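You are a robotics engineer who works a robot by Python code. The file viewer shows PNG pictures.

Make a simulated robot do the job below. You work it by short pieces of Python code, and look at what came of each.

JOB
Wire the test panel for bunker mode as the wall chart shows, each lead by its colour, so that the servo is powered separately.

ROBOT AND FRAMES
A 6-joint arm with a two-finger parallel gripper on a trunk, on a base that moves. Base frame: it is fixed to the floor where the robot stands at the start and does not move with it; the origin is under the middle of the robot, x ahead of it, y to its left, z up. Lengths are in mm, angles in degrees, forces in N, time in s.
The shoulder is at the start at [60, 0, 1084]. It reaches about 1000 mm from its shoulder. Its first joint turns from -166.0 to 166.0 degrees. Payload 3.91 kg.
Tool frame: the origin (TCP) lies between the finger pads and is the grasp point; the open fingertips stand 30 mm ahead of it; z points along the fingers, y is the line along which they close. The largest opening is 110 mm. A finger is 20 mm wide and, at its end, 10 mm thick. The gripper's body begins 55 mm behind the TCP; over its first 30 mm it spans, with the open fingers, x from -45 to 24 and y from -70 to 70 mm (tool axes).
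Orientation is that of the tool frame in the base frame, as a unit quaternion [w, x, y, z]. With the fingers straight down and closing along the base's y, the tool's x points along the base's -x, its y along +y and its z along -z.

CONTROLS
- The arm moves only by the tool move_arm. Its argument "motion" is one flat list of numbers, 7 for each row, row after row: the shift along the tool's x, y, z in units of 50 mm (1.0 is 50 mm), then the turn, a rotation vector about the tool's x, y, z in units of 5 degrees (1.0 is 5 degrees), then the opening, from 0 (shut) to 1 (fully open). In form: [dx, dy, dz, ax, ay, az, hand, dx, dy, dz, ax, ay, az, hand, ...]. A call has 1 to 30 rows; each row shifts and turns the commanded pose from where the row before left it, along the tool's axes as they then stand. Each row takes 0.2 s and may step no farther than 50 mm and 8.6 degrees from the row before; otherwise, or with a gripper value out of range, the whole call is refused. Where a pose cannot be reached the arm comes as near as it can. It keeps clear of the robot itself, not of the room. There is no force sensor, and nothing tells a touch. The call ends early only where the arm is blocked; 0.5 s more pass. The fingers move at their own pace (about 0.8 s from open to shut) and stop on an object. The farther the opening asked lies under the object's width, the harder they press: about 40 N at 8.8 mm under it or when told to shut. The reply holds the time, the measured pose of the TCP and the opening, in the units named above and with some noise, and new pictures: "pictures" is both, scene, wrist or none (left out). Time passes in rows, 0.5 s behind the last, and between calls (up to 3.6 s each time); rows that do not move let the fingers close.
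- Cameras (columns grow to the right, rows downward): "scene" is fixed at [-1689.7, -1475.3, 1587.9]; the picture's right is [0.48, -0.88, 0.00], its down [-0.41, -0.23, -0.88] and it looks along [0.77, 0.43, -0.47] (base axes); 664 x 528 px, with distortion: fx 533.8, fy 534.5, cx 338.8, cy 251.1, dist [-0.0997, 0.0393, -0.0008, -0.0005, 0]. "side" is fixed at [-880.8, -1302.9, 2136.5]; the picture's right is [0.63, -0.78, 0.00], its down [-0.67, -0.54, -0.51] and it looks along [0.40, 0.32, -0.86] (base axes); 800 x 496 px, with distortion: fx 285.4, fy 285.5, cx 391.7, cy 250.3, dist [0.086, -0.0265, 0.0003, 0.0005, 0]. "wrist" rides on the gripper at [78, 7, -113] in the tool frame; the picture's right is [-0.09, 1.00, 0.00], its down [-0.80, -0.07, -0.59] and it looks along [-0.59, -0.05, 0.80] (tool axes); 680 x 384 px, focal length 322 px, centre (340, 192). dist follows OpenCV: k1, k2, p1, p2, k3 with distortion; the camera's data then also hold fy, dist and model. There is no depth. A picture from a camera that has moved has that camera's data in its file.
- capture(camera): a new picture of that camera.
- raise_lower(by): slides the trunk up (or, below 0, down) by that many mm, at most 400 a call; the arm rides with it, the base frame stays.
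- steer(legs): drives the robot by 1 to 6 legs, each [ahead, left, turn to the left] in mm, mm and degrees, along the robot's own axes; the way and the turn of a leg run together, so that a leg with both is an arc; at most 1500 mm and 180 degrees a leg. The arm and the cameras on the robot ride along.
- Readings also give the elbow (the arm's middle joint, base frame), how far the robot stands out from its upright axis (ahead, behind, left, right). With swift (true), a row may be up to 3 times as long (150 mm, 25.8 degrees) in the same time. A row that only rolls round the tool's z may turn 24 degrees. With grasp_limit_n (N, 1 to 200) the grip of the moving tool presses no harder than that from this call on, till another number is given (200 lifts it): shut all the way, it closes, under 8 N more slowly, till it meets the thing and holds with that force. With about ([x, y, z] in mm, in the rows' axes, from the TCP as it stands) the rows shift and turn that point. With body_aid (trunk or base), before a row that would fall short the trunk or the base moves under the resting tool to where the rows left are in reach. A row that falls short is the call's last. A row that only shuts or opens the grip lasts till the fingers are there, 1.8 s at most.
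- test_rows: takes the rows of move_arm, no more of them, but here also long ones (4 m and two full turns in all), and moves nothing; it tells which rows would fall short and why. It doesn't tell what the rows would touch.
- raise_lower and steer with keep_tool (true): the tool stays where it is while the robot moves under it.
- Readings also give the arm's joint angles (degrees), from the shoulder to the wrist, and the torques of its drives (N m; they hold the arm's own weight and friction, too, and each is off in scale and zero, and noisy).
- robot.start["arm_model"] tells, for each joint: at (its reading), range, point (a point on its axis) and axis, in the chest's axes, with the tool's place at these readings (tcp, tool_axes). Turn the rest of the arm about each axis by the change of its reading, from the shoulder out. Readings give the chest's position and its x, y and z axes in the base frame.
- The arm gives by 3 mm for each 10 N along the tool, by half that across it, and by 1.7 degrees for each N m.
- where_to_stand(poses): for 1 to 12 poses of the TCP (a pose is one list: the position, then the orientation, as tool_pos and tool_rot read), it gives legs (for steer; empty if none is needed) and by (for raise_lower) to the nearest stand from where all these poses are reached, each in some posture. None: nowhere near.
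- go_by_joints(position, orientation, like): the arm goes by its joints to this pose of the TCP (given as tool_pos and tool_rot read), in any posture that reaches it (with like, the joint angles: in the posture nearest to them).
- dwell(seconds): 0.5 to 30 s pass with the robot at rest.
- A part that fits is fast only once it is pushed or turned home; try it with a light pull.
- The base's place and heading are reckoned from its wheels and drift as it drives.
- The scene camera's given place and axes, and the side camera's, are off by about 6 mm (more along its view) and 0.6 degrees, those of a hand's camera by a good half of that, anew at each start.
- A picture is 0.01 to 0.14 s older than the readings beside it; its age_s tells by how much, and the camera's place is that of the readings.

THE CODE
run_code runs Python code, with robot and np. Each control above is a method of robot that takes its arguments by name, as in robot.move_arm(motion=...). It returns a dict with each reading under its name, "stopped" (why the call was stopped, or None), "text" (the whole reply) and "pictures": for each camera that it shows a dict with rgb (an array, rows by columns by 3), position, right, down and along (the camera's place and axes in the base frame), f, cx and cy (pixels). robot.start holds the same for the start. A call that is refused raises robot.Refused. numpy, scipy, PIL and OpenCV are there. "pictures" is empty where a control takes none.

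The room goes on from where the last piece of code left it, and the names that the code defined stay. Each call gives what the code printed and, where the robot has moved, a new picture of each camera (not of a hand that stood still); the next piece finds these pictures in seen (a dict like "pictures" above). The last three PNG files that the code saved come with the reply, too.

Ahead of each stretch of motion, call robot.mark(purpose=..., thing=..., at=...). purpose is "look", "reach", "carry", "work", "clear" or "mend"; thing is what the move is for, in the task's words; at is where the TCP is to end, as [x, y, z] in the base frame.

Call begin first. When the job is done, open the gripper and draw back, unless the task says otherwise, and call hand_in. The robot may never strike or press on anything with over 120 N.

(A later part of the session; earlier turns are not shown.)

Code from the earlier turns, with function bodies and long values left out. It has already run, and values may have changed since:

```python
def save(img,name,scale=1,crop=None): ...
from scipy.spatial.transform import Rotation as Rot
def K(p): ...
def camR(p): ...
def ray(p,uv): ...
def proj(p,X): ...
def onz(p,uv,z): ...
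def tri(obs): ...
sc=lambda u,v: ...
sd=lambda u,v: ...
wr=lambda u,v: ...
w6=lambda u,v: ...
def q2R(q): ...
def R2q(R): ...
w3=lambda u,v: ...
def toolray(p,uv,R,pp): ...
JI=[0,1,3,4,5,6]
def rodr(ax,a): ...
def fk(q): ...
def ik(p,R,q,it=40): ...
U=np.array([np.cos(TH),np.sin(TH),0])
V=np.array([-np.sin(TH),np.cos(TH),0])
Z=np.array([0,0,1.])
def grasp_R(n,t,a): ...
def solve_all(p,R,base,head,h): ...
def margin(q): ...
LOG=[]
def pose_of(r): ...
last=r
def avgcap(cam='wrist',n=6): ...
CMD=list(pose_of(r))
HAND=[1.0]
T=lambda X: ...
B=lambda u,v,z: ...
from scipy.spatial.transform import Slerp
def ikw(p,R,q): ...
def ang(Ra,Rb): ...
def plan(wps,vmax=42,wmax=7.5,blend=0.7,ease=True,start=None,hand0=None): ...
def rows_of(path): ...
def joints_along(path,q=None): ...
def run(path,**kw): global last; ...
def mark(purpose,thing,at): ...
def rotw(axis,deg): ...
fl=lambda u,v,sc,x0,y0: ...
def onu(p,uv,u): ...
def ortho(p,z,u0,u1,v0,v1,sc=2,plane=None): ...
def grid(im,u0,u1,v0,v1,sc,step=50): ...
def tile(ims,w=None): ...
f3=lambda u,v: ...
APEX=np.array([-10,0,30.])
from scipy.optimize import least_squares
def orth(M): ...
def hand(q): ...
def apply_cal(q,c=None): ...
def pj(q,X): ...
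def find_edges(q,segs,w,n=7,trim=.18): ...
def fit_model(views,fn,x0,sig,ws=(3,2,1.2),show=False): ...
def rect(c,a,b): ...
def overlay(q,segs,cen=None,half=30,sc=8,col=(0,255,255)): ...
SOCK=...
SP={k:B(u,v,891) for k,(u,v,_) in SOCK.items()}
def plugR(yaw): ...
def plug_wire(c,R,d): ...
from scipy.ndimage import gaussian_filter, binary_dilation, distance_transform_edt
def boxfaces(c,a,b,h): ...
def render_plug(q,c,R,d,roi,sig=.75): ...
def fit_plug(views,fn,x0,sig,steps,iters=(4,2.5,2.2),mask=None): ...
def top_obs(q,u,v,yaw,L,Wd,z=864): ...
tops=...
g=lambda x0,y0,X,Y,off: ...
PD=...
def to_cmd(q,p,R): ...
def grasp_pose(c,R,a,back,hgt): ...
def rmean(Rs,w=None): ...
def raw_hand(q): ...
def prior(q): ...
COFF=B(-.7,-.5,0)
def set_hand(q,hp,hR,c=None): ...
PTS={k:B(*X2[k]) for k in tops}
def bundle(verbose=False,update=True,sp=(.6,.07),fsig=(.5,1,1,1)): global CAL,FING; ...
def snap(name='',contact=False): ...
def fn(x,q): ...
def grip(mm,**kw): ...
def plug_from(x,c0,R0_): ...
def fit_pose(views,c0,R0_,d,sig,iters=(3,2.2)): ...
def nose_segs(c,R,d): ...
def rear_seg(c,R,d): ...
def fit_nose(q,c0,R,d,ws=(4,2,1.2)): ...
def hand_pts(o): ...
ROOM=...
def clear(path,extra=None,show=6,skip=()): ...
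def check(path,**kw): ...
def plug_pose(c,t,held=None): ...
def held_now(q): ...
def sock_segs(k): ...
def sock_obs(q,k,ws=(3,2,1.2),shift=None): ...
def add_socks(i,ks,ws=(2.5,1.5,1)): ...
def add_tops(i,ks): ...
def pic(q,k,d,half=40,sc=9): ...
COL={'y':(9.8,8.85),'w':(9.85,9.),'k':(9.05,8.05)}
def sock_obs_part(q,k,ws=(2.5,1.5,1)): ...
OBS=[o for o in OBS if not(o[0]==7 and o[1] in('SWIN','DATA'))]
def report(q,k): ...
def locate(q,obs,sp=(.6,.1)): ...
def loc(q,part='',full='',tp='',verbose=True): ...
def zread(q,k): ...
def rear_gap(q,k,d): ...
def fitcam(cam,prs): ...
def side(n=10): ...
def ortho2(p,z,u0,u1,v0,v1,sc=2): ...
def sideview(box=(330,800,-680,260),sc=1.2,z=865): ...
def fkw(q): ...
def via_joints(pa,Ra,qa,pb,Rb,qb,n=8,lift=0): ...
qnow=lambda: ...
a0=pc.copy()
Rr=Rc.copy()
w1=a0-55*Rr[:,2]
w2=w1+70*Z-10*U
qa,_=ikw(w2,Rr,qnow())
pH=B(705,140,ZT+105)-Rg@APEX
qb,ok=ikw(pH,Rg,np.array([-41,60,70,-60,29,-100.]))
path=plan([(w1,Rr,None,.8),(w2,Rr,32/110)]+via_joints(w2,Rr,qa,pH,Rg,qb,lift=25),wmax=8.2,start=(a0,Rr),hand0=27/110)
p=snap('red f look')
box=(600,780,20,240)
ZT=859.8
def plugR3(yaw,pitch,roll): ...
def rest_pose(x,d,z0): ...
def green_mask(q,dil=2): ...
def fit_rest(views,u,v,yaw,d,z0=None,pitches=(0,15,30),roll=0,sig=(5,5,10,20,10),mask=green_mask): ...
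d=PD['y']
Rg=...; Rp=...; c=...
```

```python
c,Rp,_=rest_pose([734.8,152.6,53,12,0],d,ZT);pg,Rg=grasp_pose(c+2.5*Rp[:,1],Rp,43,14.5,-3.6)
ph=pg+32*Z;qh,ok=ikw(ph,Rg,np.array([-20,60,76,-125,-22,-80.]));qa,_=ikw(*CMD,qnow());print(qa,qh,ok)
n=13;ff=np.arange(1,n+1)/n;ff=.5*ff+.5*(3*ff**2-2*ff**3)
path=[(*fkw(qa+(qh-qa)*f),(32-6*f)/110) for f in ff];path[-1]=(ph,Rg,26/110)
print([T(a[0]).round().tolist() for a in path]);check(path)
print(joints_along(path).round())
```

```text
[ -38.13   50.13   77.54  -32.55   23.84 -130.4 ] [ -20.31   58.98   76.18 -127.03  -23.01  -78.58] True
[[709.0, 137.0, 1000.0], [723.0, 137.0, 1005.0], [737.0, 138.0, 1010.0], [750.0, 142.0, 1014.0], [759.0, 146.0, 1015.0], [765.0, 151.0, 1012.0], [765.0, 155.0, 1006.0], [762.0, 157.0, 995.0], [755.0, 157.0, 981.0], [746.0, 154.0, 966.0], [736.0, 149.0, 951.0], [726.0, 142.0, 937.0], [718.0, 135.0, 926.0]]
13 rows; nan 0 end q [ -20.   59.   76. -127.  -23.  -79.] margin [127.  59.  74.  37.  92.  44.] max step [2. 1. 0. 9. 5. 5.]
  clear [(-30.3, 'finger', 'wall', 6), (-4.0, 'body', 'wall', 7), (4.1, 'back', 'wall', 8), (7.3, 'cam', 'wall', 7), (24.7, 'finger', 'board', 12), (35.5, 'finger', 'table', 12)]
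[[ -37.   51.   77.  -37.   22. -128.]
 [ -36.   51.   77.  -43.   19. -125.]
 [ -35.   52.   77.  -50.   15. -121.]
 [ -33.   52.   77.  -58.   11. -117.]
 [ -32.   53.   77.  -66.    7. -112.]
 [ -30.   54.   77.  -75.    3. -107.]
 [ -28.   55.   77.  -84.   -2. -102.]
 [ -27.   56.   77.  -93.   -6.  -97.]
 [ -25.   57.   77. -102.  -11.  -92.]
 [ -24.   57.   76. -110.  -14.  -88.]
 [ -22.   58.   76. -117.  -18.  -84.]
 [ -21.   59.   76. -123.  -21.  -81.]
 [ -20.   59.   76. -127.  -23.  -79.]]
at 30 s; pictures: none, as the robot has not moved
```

```python
def jdet(q):
    pp,RR,ps,ax=fk(q);J=np.r_[np.cross(ax,pp-ps).T/300,ax.T];return round(float(np.linalg.det(J)),3),round(float(np.linalg.svd(J)[1][-1]),3)
print(jdet(qa),jdet(qh))
path=plan([(ph,Rg,26/110)],vmax=12,wmax=4);check(path);J=joints_along(path);print([(q.round().tolist(),jdet(q)) for q in J])
def wrist_path(pa,qa,pb,qb,ff,lift=0):
    out=[];q=qa.copy();Q=[]
    for f in ff:
        q[3:]=(qa+(qb-qa)*f)[3:];tgt=pa+(pb-pa)*f+lift*np.sin(np.pi*f)*Z
        o=least_squares(lambda x:fkw(np.r_[x,q[3:]])[0]-tgt,q[:3]);q[:3]=o.x;out.append(fkw(q));Q.append(q.copy())
    return out,Q
wp,Q=wrist_path(CMD[0],qa,ph,qh,ff);path2=[(a,R,(32-6*f)/110) for (a,R),f in zip(wp,ff)];check(path2);print([(q.round().tolist(),jdet(q)) for q in Q])
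```

```text
(1.174, 0.174) (-1.115, 0.148)
11 rows; nan 0 end q [ -30.   58.   65.   29.   28. -226.] margin [126.  60.  63. 133.  87. -54.] max step [ 1.  1.  2.  8.  2. 12.]
  clear [(14.6, 'body', 'wall', 10), (15.3, 'back', 'wall', 10), (18.2, 'cam', 'wall', 10), (21.0, 'finger', 'wall', 10), (24.7, 'finger', 'board', 10), (35.5, 'finger', 'table', 10)]
[([-38.0, 50.0, 77.0, -31.0, 23.0, -134.0], (1.12, 0.167)), ([-37.0, 51.0, 77.0, -26.0, 21.0, -141.0], (1.043, 0.158)), ([-37.0, 51.0, 76.0, -20.0, 20.0, -151.0], (0.999, 0.155)), ([-36.0, 52.0, 75.0, -13.0, 19.0, -162.0], (1.008, 0.16)), ([-35.0, 53.0, 74.0, -5.0, 19.0, -173.0], (1.066, 0.171)), ([-34.0, 54.0, 72.0, 4.0, 20.0, -185.0], (1.166, 0.188)), ([-33.0, 54.0, 70.0, 11.0, 21.0, -196.0], (1.291, 0.205)), ([-32.0, 55.0, 69.0, 18.0, 23.0, -206.0], (1.436, 0.224)), ([-31.0, 56.0, 67.0, 23.0, 25.0, -215.0], (1.587, 0.242)), ([-30.0, 57.0, 66.0, 27.0, 27.0, -222.0], (1.729, 0.258)), ([-30.0, 58.0, 65.0, 29.0, 28.0, -226.0], (1.81, 0.268))]
13 rows; nan 0 end q [ -20.   59.   76. -127.  -23.  -79.] margin [126.  59.  66.  37.  92.  44.] max step [2. 1. 2. 9. 5. 5.]
  clear [(14.6, 'body', 'wall', 12), (15.3, 'back', 'wall', 12), (18.2, 'cam', 'wall', 12), (21.0, 'finger', 'wall', 12), (24.7, 'finger', 'board', 12), (35.5, 'finger', 'table', 12)]
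[([-38.0, 50.0, 79.0, -37.0, 22.0, -128.0], (1.04, 0.152)), ([-37.0, 51.0, 80.0, -43.0, 19.0, -125.0], (0.869, 0.124)), ([-37.0, 51.0, 82.0, -50.0, 15.0, -121.0], (0.674, 0.094)), ([-35.0, 52.0, 84.0, -58.0, 11.0, -117.0], (0.47, 0.064)), ([-33.0, 52.0, 85.0, -66.0, 7.0, -112.0], (0.265, 0.035)), ([-31.0, 53.0, 86.0, -75.0, 3.0, -107.0], (0.068, 0.009)), ([-29.0, 54.0, 86.0, -84.0, -2.0, -102.0], (-0.123, 0.016)), ([-27.0, 55.0, 85.0, -93.0, -6.0, -97.0], (-0.308, 0.039)), ([-25.0, 56.0, 84.0, -102.0, -11.0, -92.0], (-0.491, 0.062)), ([-23.0, 57.0, 82.0, -110.0, -14.0, -88.0], (-0.671, 0.086)), ([-22.0, 58.0, 80.0, -117.0, -18.0, -84.0], (-0.842, 0.109)), ([-21.0, 58.0, 78.0, -123.0, -21.0, -81.0], (-0.994, 0.13)), ([-20.0, 59.0, 76.0, -127.0, -23.0, -79.0], (-1.115, 0.148))]
at 30 s; pictures: none, as the robot has not moved
```

```python
def roll_rows(p_,R,deg,h):
    n=int(np.ceil(abs(deg)/23.5));return [(p_.copy(),R@Rot.from_euler('z',deg*(i+1)/n,degrees=True).as_matrix(),h) for i in range(n)]
r1=roll_rows(CMD[0],CMD[1],282,28/110)
r1=[(a,R,HAND[0]) for a,R,h in r1]
path=r1+plan([(ph,Rg,26/110)],vmax=14,wmax=7,start=r1[-1][:2],hand0=HAND[0]);check(path);J=joints_along(path);print(J[10:].round())
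assert np.nanmin([margin(q) for q in J])>4
mark('reach','red lead',ph);run(path);p=snap('red f hover')
loc(p,'','DATA')
c,Rp=fit_rest([p],734.8,152.6,57,d,pitches=(5,15,25))
save(tile([overlay(p,[],cen=c-4*Rp[:,0],half=36,sc=8),overlay(p,plug_wire(c,Rp,d),cen=c-4*Rp[:,0],half=36,sc=8)]),'a.png')
```

```text
21 rows; nan 0 end q [-30.  58.  65.  29.  28. 134.] margin [126.  60.  63. 131.  87.  20.] max step [ 1.  1.  2.  9.  1. 24.]
  clear [(14.6, 'body', 'wall', 20), (15.3, 'back', 'wall', 20), (18.2, 'cam', 'wall', 20), (21.0, 'finger', 'wall', 20), (24.7, 'finger', 'board', 20), (35.5, 'finger', 'table', 20)]
[[-38.  50.  78. -33.  24. 128.]
 [-38.  50.  78. -33.  24. 152.]
 [-38.  51.  77. -28.  24. 150.]
 [-37.  51.  75. -21.  24. 148.]
 [-36.  52.  73. -12.  24. 145.]
 [-35.  53.  71.  -4.  25. 142.]
 [-34.  54.  69.   4.  26. 140.]
 [-33.  55.  68.  12.  26. 138.]
 [-31.  56.  66.  19.  27. 136.]
 [-30.  57.  65.  26.  28. 135.]
 [-30.  58.  65.  29.  28. 134.]]
t 35.0 at [718.02 133.1  925.8 ] err [-0.37 -1.88  0.17] deg 0.28 open 26.5 stopped None q [-29.5  57.4  65.1  28.9  28.  134. ] chestz 1083.4
loc res [-0.  0.] shift [0. 0. 0.]
[734.43 151.86  57.53  12.76 -12.08] 8.00
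[734.43 151.86  57.53  12.89 -12.19] 8.00
[734.43 151.85  57.57  12.99 -12.02] 7.99
at 35 s; pictures: scene, wrist, side, a.png
```

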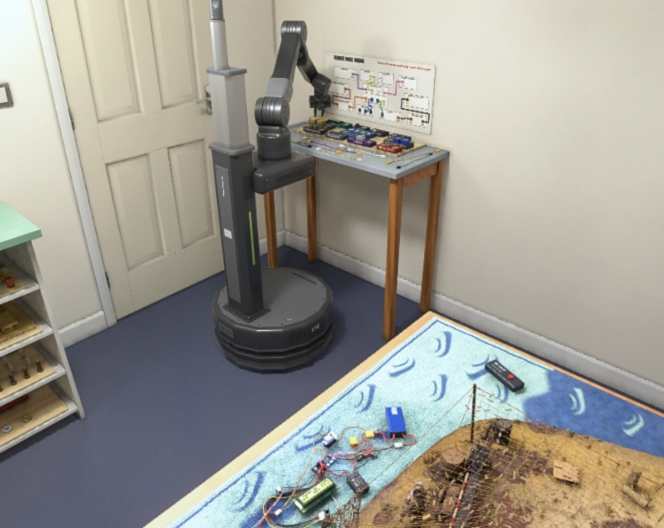

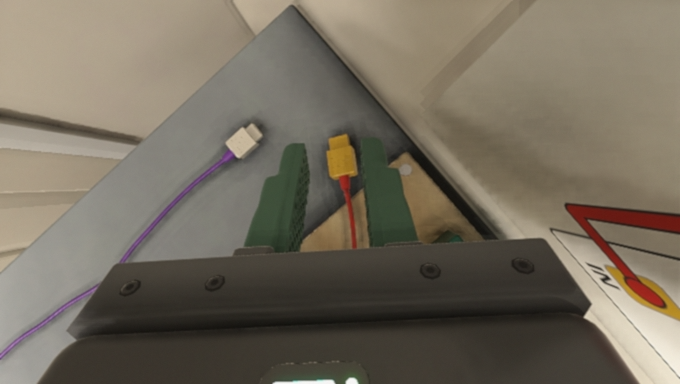

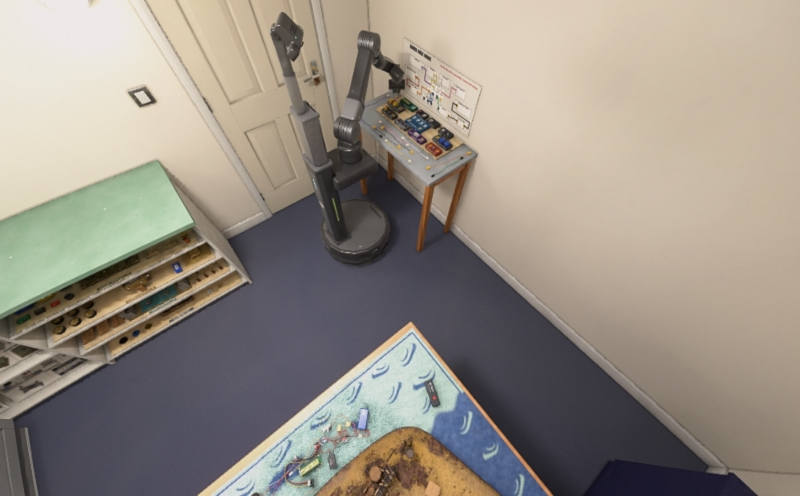

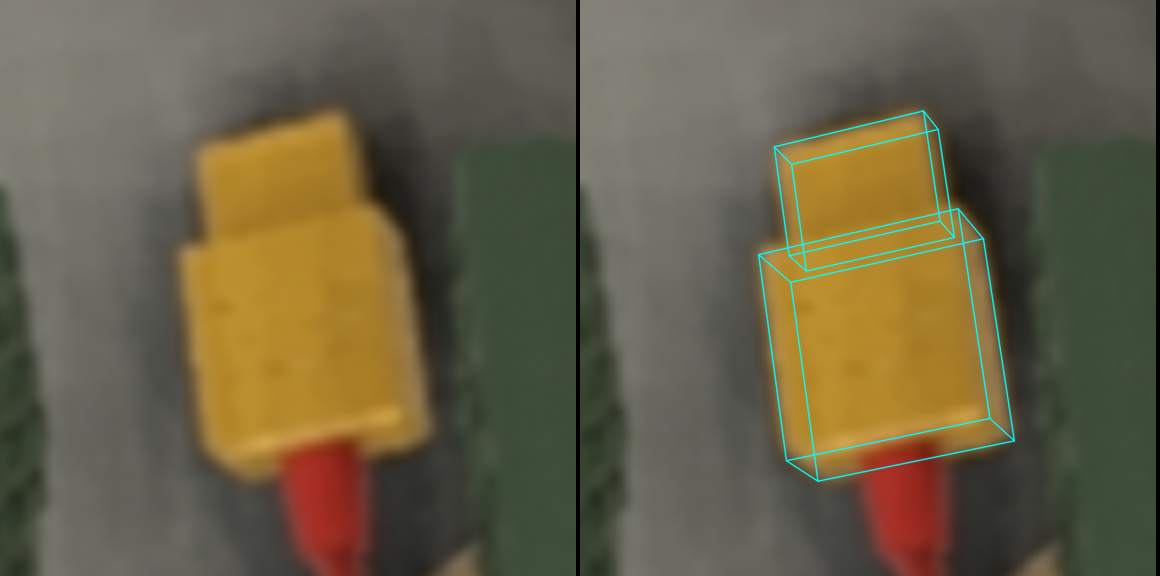

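```python
cT,RT=c.copy(),Rp.copy()
Rq=plugR3(55,13,-6);pg,Rg=grasp_pose(cT+1.2*Rq[:,1],Rq,42,14.3,-4.3)
print(clear([(pg,Rg,23.5/110)]))
pc,Rc=pg-COFF,Rg
path=plan([(pc+10*Z+3*Rq[:,0],Rc,23.5/110),(pc,Rc,None,.45)],vmax=18,blend=.4)
mark('reach','red lead',pg);run(path);p=snap('red f down')
c,Rp=fit_rest([p],734.5,152,57.5,d,pitches=(13,),roll=-10)
print('in tool',p['hR'].T@(c-p['hp']),last['joint torques'])
save(tile([overlay(p,[],cen=c-4*Rp[:,0],half=40,sc=7),overlay(p,plug_wire(c,Rp,d),cen=c-4*Rp[:,0],half=40,sc=7)]),'a.png')
```

```text
[(2.1, 'finger', 'table', 0), (2.2, 'finger', 'board', 0), (3.3, 'body', 'bat', 0), (15.5, 'body', 'batmod', 0), (18.0, 'body', 'wall', 0), (18.8, 'body', 'lcd', 0)]
t 36.5 at [719.47 133.03 895.4 ] err [ 1.06 -1.76  1.07] deg 0.33 open 23.3 stopped None q [-30.3  60.   66.3  28.1  21.9 128.8] chestz 1083.4
[734.32 151.95  57.67  13.36 -11.12] 7.75
in tool [ 2.24 -0.7  38.6 ] [-0.33, -28.8, 1.14, -6.41, -0.98, -0.64, -0.02]
at 37 s; pictures: scene, wrist, side, a.png
```

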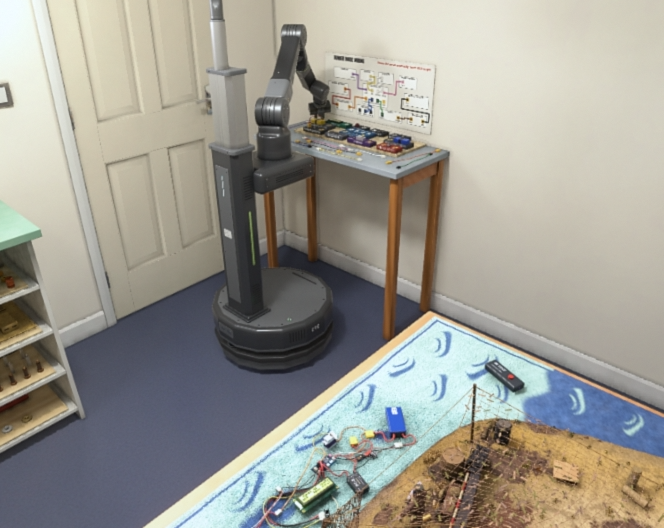

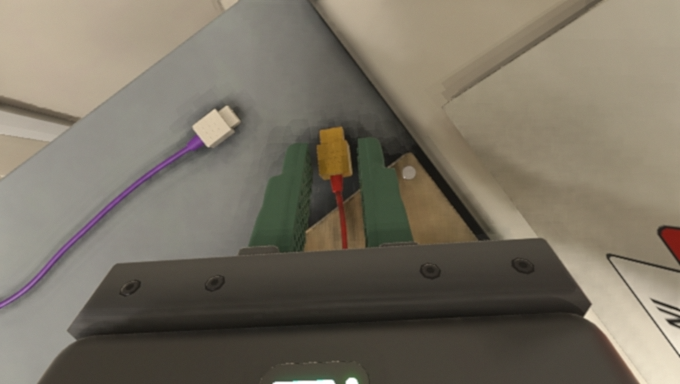

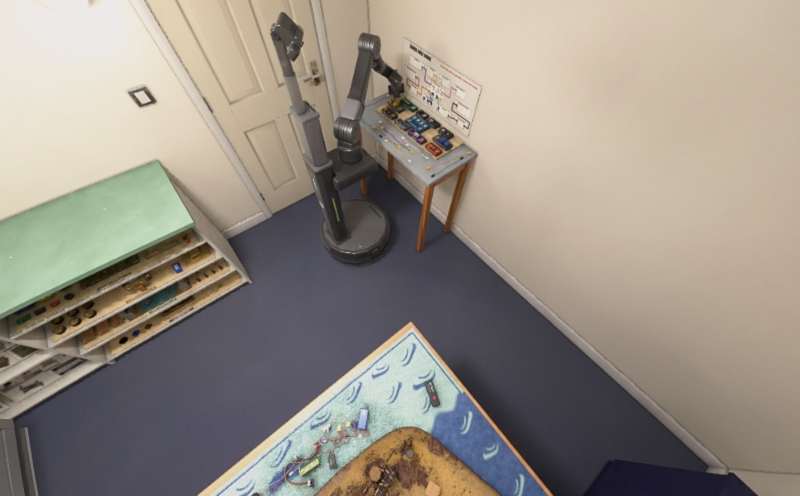

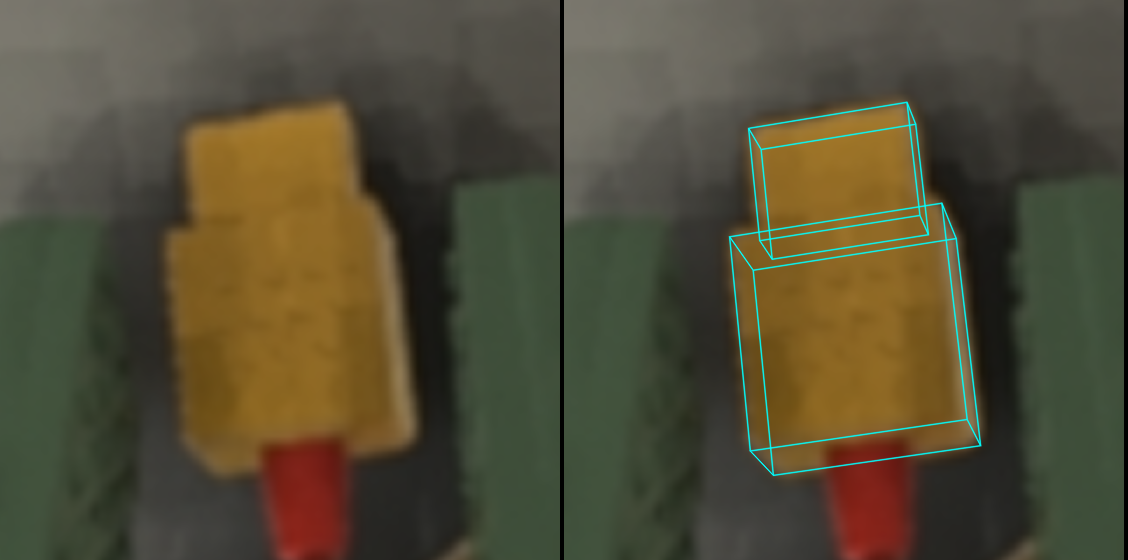

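```python
def aligned(hc,hR):
    n=hR[:,0].copy();n[1]=0;n/=np.linalg.norm(n);w=np.array([0,np.sign(hR[1,1]),0.]);return np.array([hc[0],-.1,hc[2]]),np.array([n,w,np.cross(n,w)]).T
def measure_held(q,H,d,show=True):
    """refit the held plug along its length, and its pitch from the rear face"""
    c,R=q['hp']+q['hR']@H[0],q['hR']@H[1];c=fit_nose(q,c,R,d,(3,1.5,1));n,w,t=R.T
    H=(q['hR'].T@(c-q['hp']),H[1]);nn=H[1][:,0]
    print('held',H[0],'a=%.1f'%np.degrees(np.arctan2(nn[0],nn[2])),'finger clearance %.1f'%((H[0]-[10,0,30])@nn))
    if show:
        m=c-t*d['Tk']/2-n*d['L'];S=nose_segs(c,R,d)+rear_seg(c,R,d)+[(m-w*d['W']*.45,m+w*d['W']*.45)]
        save(tile([overlay(q,[],cen=c-5*n,half=34,sc=8),overlay(q,S,cen=c-5*n,half=34,sc=8)]),'a.png')
    return H
H0=aligned(p['hR'].T@(c-p['hp']),p['hR'].T@Rp)
grip(0);p=snap('red f shut');HELD=measure_held(p,H0,d)
a,R=plug_pose(SP['BAT']+22*Z,V)
path=plan([(CMD[0]+45*Z-8*U,CMD[1],0),(a+22*Z,R,0),(a,R,0,.5)],vmax=30);check(path[1:]);print(clear([(*plug_pose(SP['BAT'],V),0)]))
```

```text
t 37.4 at [719.15 132.65 895.4 ] err [ 0.74 -2.14  1.07] deg 0.16 open 14.5 stopped None q [-30.3  60.   66.3  28.   21.9 128.9] chestz 1083.4
nose [ 0.64  0.08 12.47] e 0.11 rear [-0.62]
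held [ 2.67 -0.18 39.08] a=42.0 finger clearance 1.9
14 rows; nan 0 end q [-38.  64.  60. -32.  85. 139.] margin [126.  54.  58. 132.  29.  26.] max step [1. 1. 1. 8. 7. 5.]
  clear [(12.6, 'finger', 'bat', 4), (22.0, 'finger', 'batmod', 3), (23.9, 'body', 'wall', 0), (27.1, 'back', 'wall', 0), (28.8, 'finger', 'disp', 4), (29.4, 'finger', 'lcd', 5)]
[(1.2, 'finger', 'batmod', 0), (5.3, 'finger', 'bat', 0), (22.2, 'finger', 'board', 0), (33.4, 'finger', 'table', 0), (37.1, 'finger', 'disp', 0), (41.0, 'body', 'bat', 0)]
at 37 s; pictures: scene, wrist, side, a.png
```

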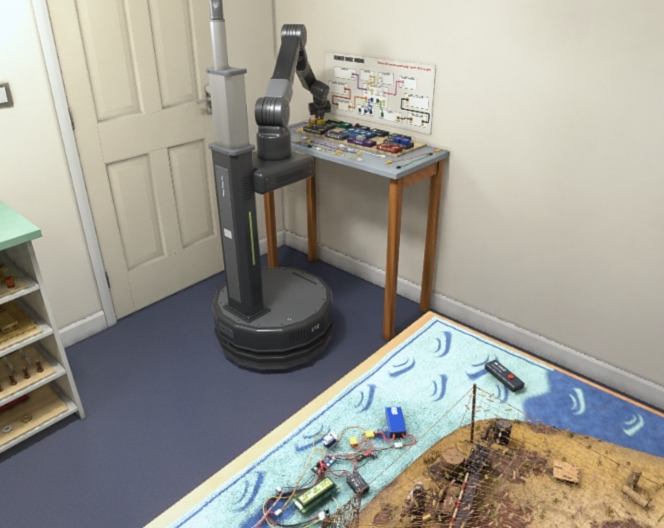

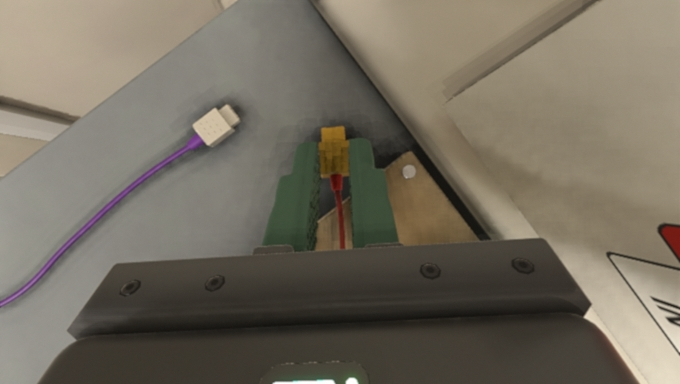

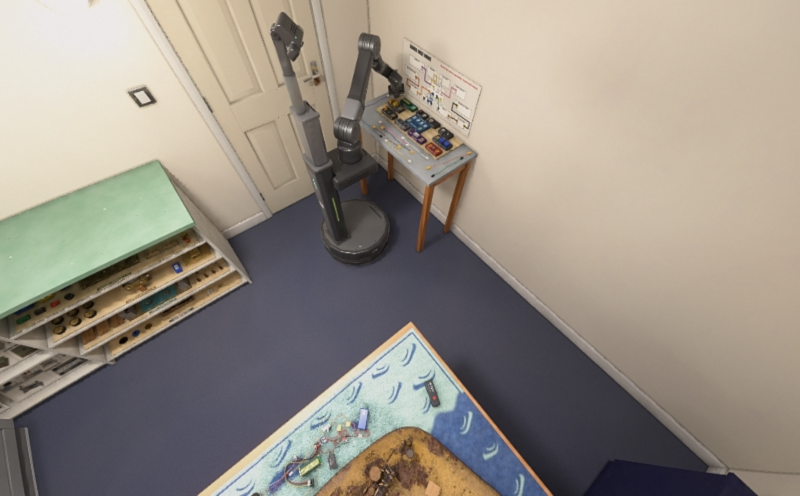

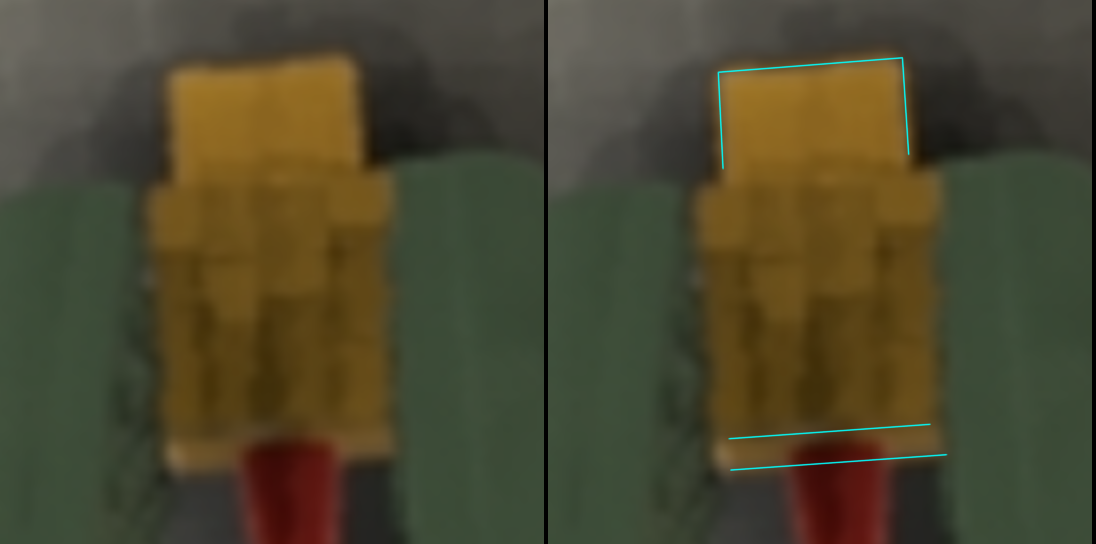

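```python
PD['y']['L']=17
a,R=plug_pose(SP['BAT']+34*Z,V)
path=plan([(CMD[0]+60*Z-10*U,CMD[1],0),(a-COFF+18*Z,R,0),(a-COFF,R,0,.5)],vmax=32);check(path[1:])
mark('carry','red lead',a);run(path);p=snap('red f hover2')
def wide(q,k,d,half=110,sc=4):
    c,Rp=held_now(q);return overlay(q,nose_segs(c,Rp,d)+sum([sock_segs(j) for j in SP],[]),cen=c-12*Z,half=half,sc=sc)[::-1,::-1].copy()
save(wide(p,'BAT',d),'a.png')
```

```text
15 rows; nan 0 end q [-38.  63.  60. -32.  86. 139.] margin [126.  55.  57. 132.  28.  26.] max step [1. 2. 1. 8. 6. 4.]
  clear [(23.5, 'finger', 'bat', 5), (23.9, 'body', 'wall', 0), (27.3, 'back', 'wall', 0), (32.6, 'finger', 'wall', 0), (34.4, 'finger', 'batmod', 3), (34.9, 'finger', 'board', 0)]
t 41.1 at [647.85  19.44 957.  ] err [-1.4  -1.13  0.83] deg 0.42 open 14.4 stopped None q [-38.2  63.1  60.7 -32.1  85.8 139.2] chestz 1083.4
at 41 s; pictures: scene, wrist, side, a.png
```

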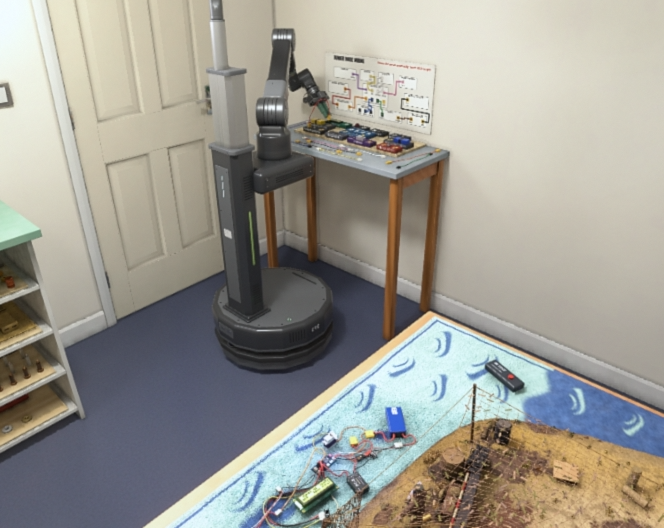

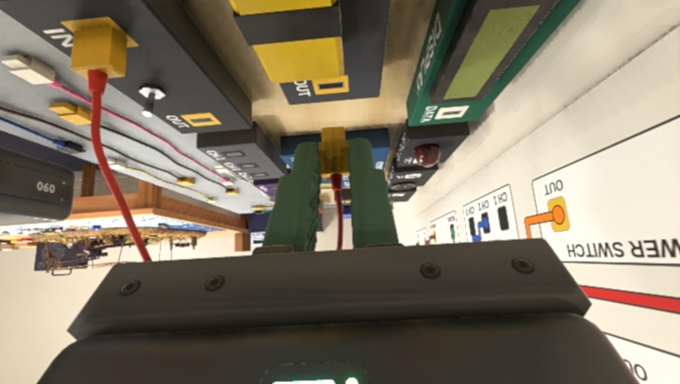

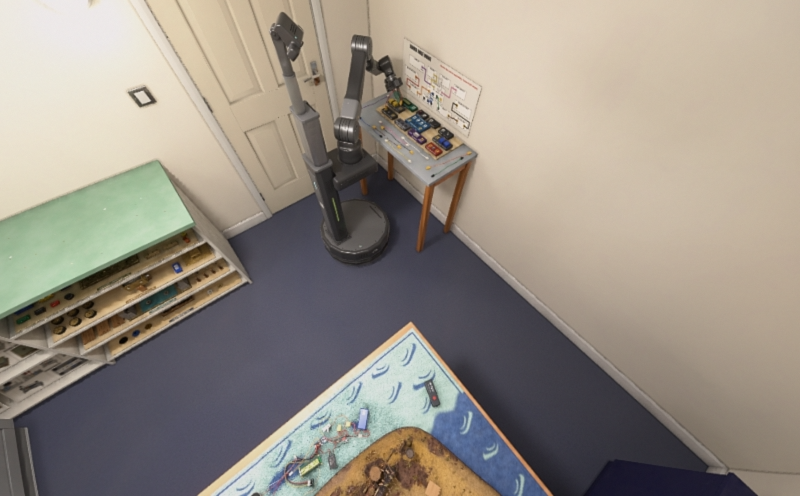

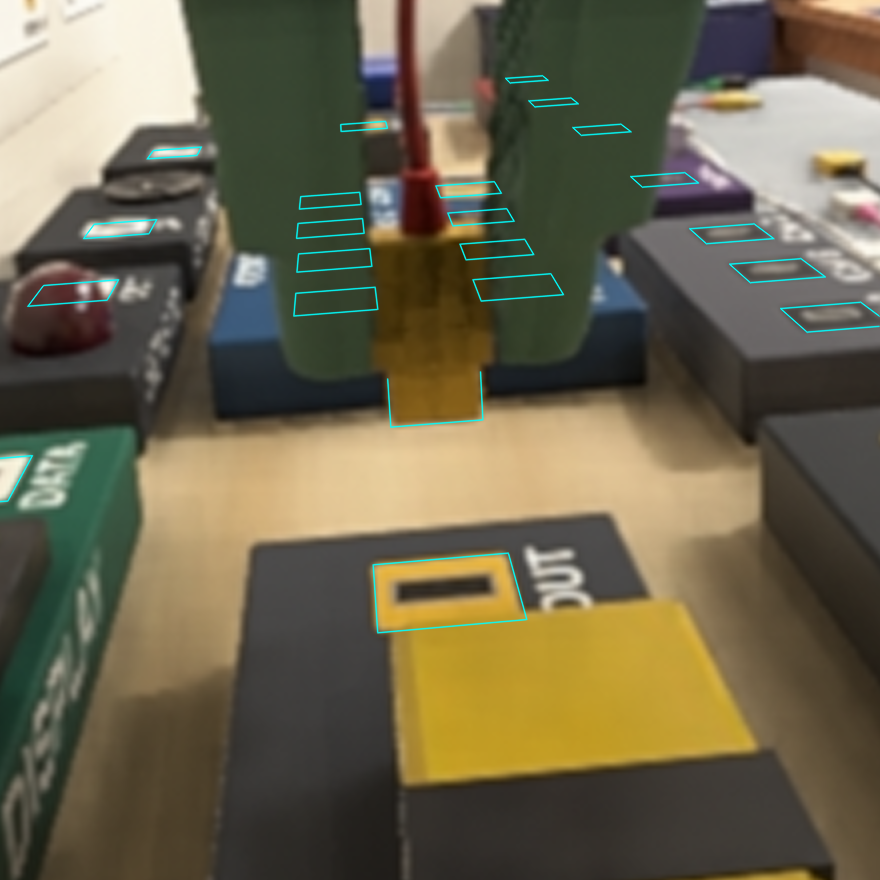

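```python
def sock_obs_far(q,k,ws=(2.5,1.5,1)):
    z=SP[k][2];a,b=COL[SOCK[k][2]];c0=T(SP[k])[:2];sg=-np.sign((q['position']-SP[k])@V)
    def fn(x,q):
        c=B(x[0],x[1],z);nr=c+sg*b*V;fr=c-sg*b*V*.6
        return [(nr-a*U,nr+a*U),(nr-a*U,fr-a*U),(nr+a*U,fr+a*U)]
    x,e=fit_model([q],fn,c0,[10,10],ws);return pj(q,B(x[0],x[1],z))[0],x,e
def loc(q,part='',full='',tp='',far='',keep=False,sp=(.6,.1)):
    for it in range(2):
        obs=[(k,sock_obs_part(q,k)[0]) for k in part.split()]+[(k,sock_obs(q,k,(2.5,1.5,1))[0]) for k in full.split()]+[(k,sock_obs_far(q,k)[0]) for k in far.split()]
        for k in tp.split():
            u,v,z=T(PTS[k]);obs.append((k,top_obs(q,u,v,*tops[k][2:],z=z)[0]))
        r=locate(q,obs,sp)
    print('loc res',dict(zip([k for k,_ in obs],r.reshape(-1,2).round(1).tolist())),'shift',T(q['hp']-prior(q)[0]))
    if keep:
        i=[j for j,a in enumerate(LOG) if a is q][0];OBS[:]=[o for o in OBS if o[0]!=i]+[(i,k,uv) for k,uv in obs]
    return obs
loc(p,full='DATA SWOUT CH1',far='BAT',keep=True);HELD=measure_held(p,HELD,d,False);report(p,'BAT')
def near(k,t,d,gap=3,thing=''):
    q=LOG[-1];a,R=plug_pose(SP[k]+(d['l']+gap)*Z,t);pc,Rc=to_cmd(q,a,R)
    path=plan([(pc,Rc,0)],vmax=14,blend=.4);mark('carry',thing,a);run(path);return snap(k+' near')
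p=near('BAT',V,d,3,'red lead');loc(p,full='DATA SWOUT');report(p,'BAT')
save(pic(p,'BAT',d,36,8),'a.png')
```

```text
loc res {'DATA': [0.0, -0.1], 'SWOUT': [-0.3, -0.3], 'CH1': [2.2, 0.2], 'BAT': [-0.0, 0.1]} shift [-0.25  0.44  0.07]
nose [-0.03  0.03 12.62] e 0.19 rear [-0.03]
held [ 2.65 -0.21 39.06] a=42.0 finger clearance 1.8
plug-sock [-0.25  0.52 34.63] cmd-hand [ 1.05 -0.09 -0.54] tilt [-0.13 -0.2   0.07] torq [-0.33, -29.14, 0.92, -5.72, -1.54, 0.49, -0.09]
t 42.1 at [649.55  19.22 933.8 ] err [-0.08 -0.76  0.2 ] deg 0.12 open 14.4 stopped None q [-37.9  65.1  60.5 -31.8  84.1 139.7] chestz 1083.4
loc res {'DATA': [0.0, -0.1], 'SWOUT': [0.0, 0.1]} shift [ 0.44 -0.21  0.17]
plug-sock [ 0.88 -0.46 11.42] cmd-hand [ 0.05  0.46 -0.04] tilt [ 0.05 -0.01  0.03] torq [-0.73, -29.35, 0.66, -5.92, -1.51, 0.49, -0.13]
at 42 s; pictures: scene, wrist, side, a.png
```

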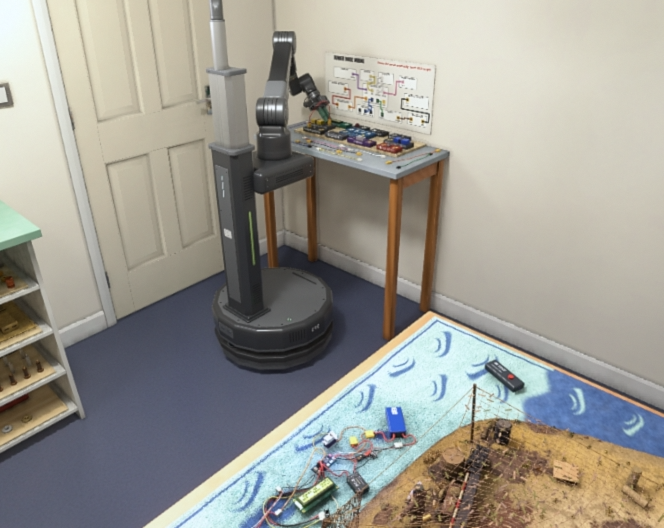

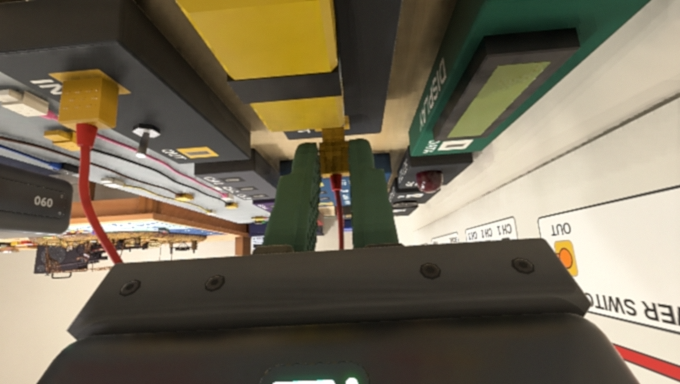

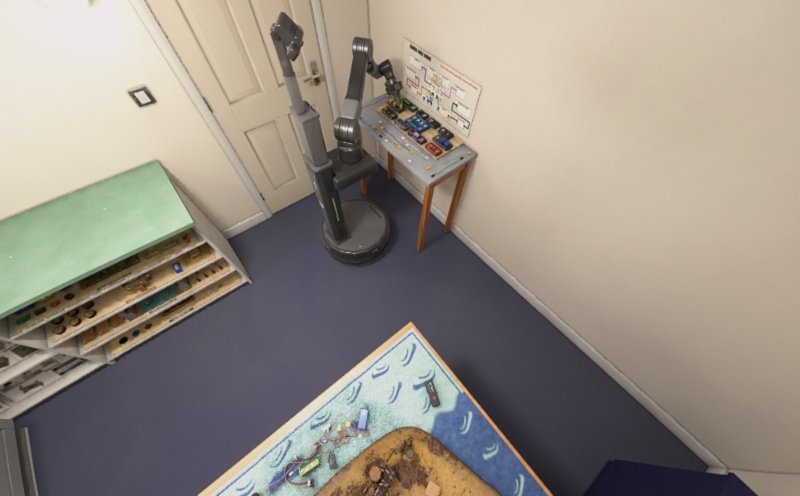

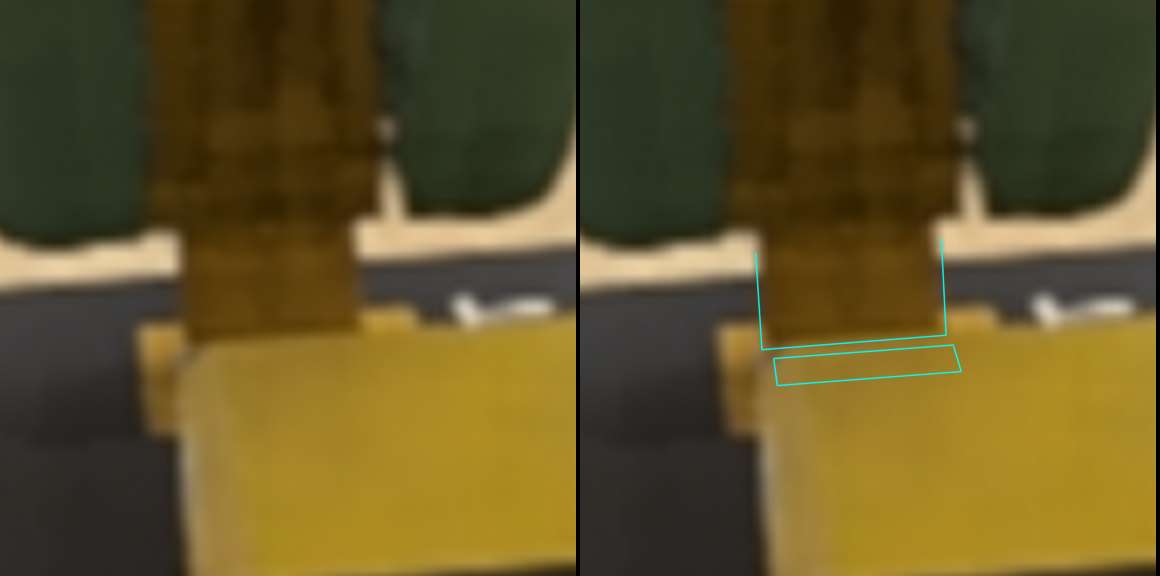

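```python
def reading():
    q=dict(robot.capture(camera='wrist')['pictures']['wrist']);q['rp'],q['rR']=q['position'],orth(camR(q));a,Ra=raw_hand(q);tp,tR=pose_of(last)
    return (a+tp)/2,rmean([Ra,tR])
INS={}
def enter(k,t,d,thing,gain=.8,depth=5.3,off=(0,0)):
    q=LOG[-1];a,R=plug_pose(SP[k]+B(*off,0),t);c,Rp=held_now(q);e=c-SP[k]-B(*off,0);h0=e[2]
    Rc=CMD[1].copy();pc=CMD[0]-np.array([e[0]*gain,e[1]*gain,h0])
    bias=q['hp']-(raw_hand(q)[0]+q['tp'])/2
    INS.update(k=k,pc=pc,Rc=Rc,a=a,bias=bias*.5,d=d,thing=thing)
    hs=[max(h0-.5,d['l']+1.2),d['l']+.3]+list(np.linspace(d['l']+.3,d['l']-depth,4)[1:])
    mark('work',thing,a);run([(pc+h*Z,Rc,0) for h in hs]);return depth_now()
def depth_now():
    hp,hR=reading();e=T(hp+INS['bias']+hR@HELD[0]-SP[INS['k']]);print('   plug-sock',e,'cmd %.1f'%(CMD[0]-INS['pc'])[2],'torq',np.array(last['joint torques'])[JI]);return e
def press(to=-7.5,pull=2.0):
    pc,Rc=INS['pc'],INS['Rc'];h0=(CMD[0]-pc)[2]
    mark('work',INS['thing'],INS['a']);run([(pc+h*Z,Rc,0) for h in np.linspace(h0,to,5)[1:]]);e=depth_now();q1=snap('press',True)
    run([(pc+h*Z,Rc,0) for h in(to*.5+e[2]*.5,e[2],e[2]+pull)]);e2=depth_now();q2=snap('pull',True)
    INS['home']=e[2];save(tile([pic(q,INS['k'],INS['d'],34,6) for q in(q1,q2)]),'a.png');return q1,q2
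e=enter('BAT',V,d,'red lead')
if e[2]<d['l']-1.5: q1,q2=press()
else: p=snap('stuck',True);save(pic(p,'BAT',d),'a.png')
```

```text
t 43.4 at [647.13  19.48 929.  ] err [-1.8  -0.87  3.12] deg 0.40 open 14.4 stopped None q [-38.1  65.5  60.8 -32.2  83.7 140.4] chestz 1083.5
   plug-sock [-0.71 -0.31  7.25] cmd 3.7 torq [ -0.77 -26.03  -3.67  -0.44  -0.04  -0.05]
t 44.4 at [647.95  19.47 921.7 ] err [-0.98 -0.88  7.02] deg 1.02 open 14.4 stopped None q [-38.3  66.4  60.6 -32.7  83.4 141. ] chestz 1083.0
   plug-sock [ 0.13 -0.4  -0.38] cmd -7.5 torq [ -1.46 -19.55  -1.55   1.26  -1.25  -0.08]
t 45.2 at [648.76  18.63 922.7 ] err [-0.16 -1.72 -1.1 ] deg 0.23 open 14.4 stopped None q [-38.   65.8  61.  -31.8  83.  140.4] chestz 1084.6
   plug-sock [-0.08 -1.16  0.22] cmd 1.6 torq [  1.05 -32.64  -5.13  -2.37   1.4   -0.09]
at 45 s; pictures: scene, wrist, side, a.png
```

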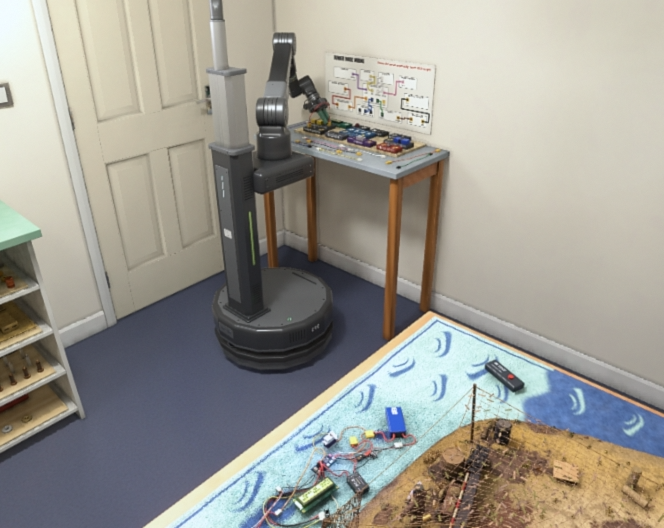

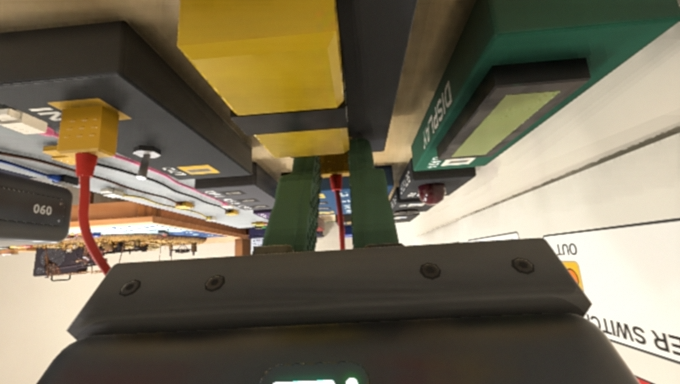

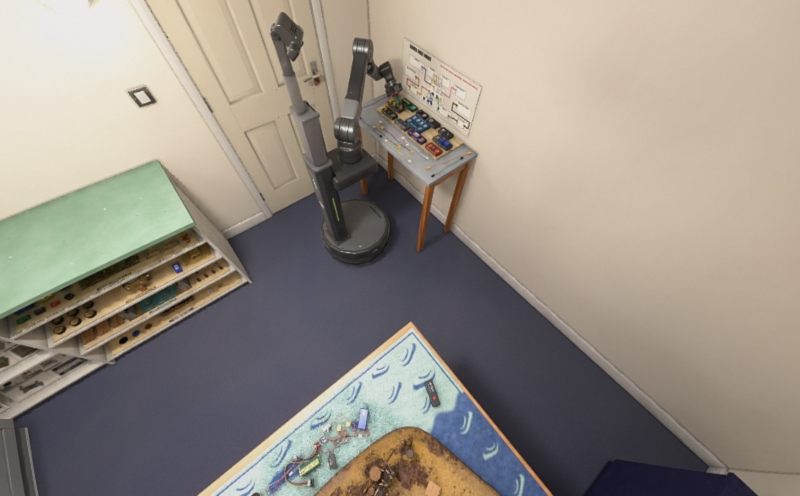

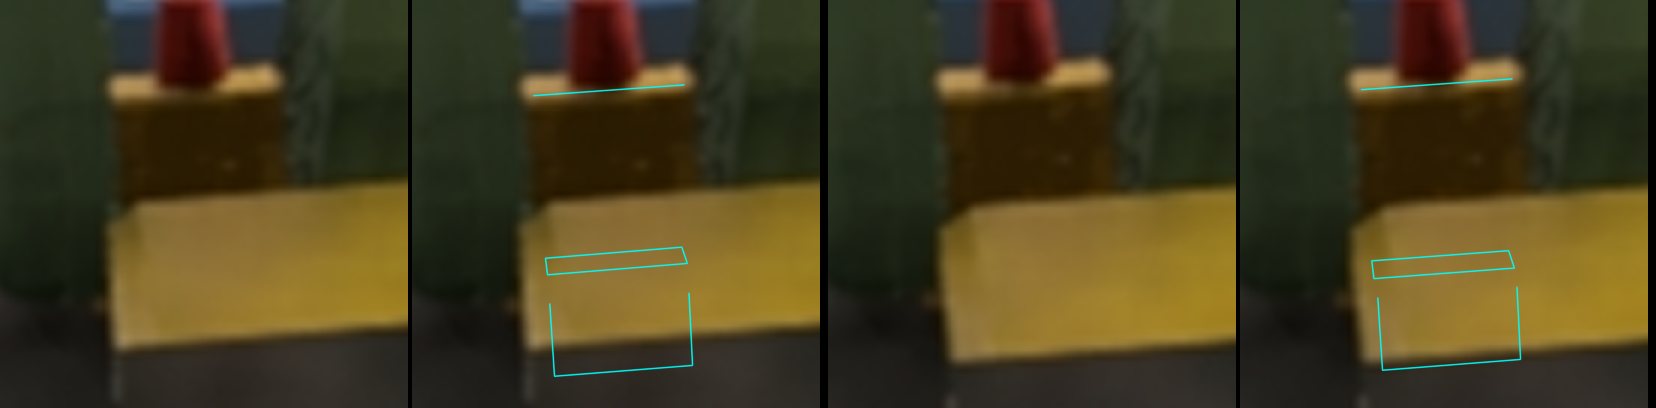

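```python
ROOM['redloop']=(548,662,-18,66,800,1015)
def release(op=25,back=52,thing=None):
    """open at the neutral height; returns the rows so far and the point behind"""
    a0=INS['pc']+INS['home']*Z;Rr=INS['Rc'];w1=a0-back*Rr[:,2]
    mark('clear',thing or INS['thing'],w1);run([(a0,Rr,op/110)]+[(a0,Rr,op/110)]);return w1,Rr
dw=PD['w']
cP=PTS['pur']-7.5*U;cP[2]=ZT+3.5
pg,Rg=grasp_pose(cP,plugR(180),40,13.6,-3.5+.7)
w1,Rr=release()
ph=pg+30*Z-COFF
path=plan([(w1,Rr,None,.8),(B(610,135,1000),Slerp([0,1],Rot.from_matrix([Rr,Rg]))(.15).as_matrix(),None),(ph+25*Z,Rg,26/110),(ph,Rg,None,.6)],vmax=40);check(path[3:])
mark('reach','purple lead',ph);run(path);p=snap('pur n hover')
loc(p,tp='pink brn')
c,Rp=fit_rest([p],*T(cP)[:2],180,dw,pitches=(0,),sig=(5,5,10,.05,.05))
save(tile([overlay(p,[],cen=c-4*Rp[:,0],half=30,sc=8),overlay(p,plug_wire(c,Rp,dw),cen=c-4*Rp[:,0],half=30,sc=8)]),'a.png')
save(avgcap('scene')['rgb'],'b.png',7,(280,80,400,170))
```

```text
t 46.0 at [647.97  17.62 922.5 ] err [-0.96 -2.73  0.7 ] deg 0.27 open 25.6 stopped None q [-38.   65.9  60.9 -32.   83.1 140.6] chestz 1085.0
17 rows; nan 0 end q [-44.  65.  57.  32.  97.  36.] margin [118.  53.  49. 132.  17.  44.] max step [1. 2. 2. 4. 2. 7.]
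  clear [(18.5, 'finger', 'redloop', 0), (30.7, 'finger', 'table', 16), (37.3, 'body', 'redloop', 8), (41.5, 'back', 'redloop', 10), (49.6, 'finger', 'bat', 0), (53.3, 'body', 'board', 16)]
t 50.6 at [434.39 194.21 916.3 ] err [ 0.02 -2.01 -1.14] deg 0.38 open 25.6 stopped None q [-44.1  64.6  57.6  32.3  97.   36.4] chestz 1084.5
loc res {'pink': [0.0, -0.0], 'brn': [-0.1, 0.0]} shift [ 0.02 -0.11  0.15]
[403.43 195.96 180.59   0.95   0.  ] 9.92
at 51 s; pictures: scene, wrist, side, a.png, b.png
```

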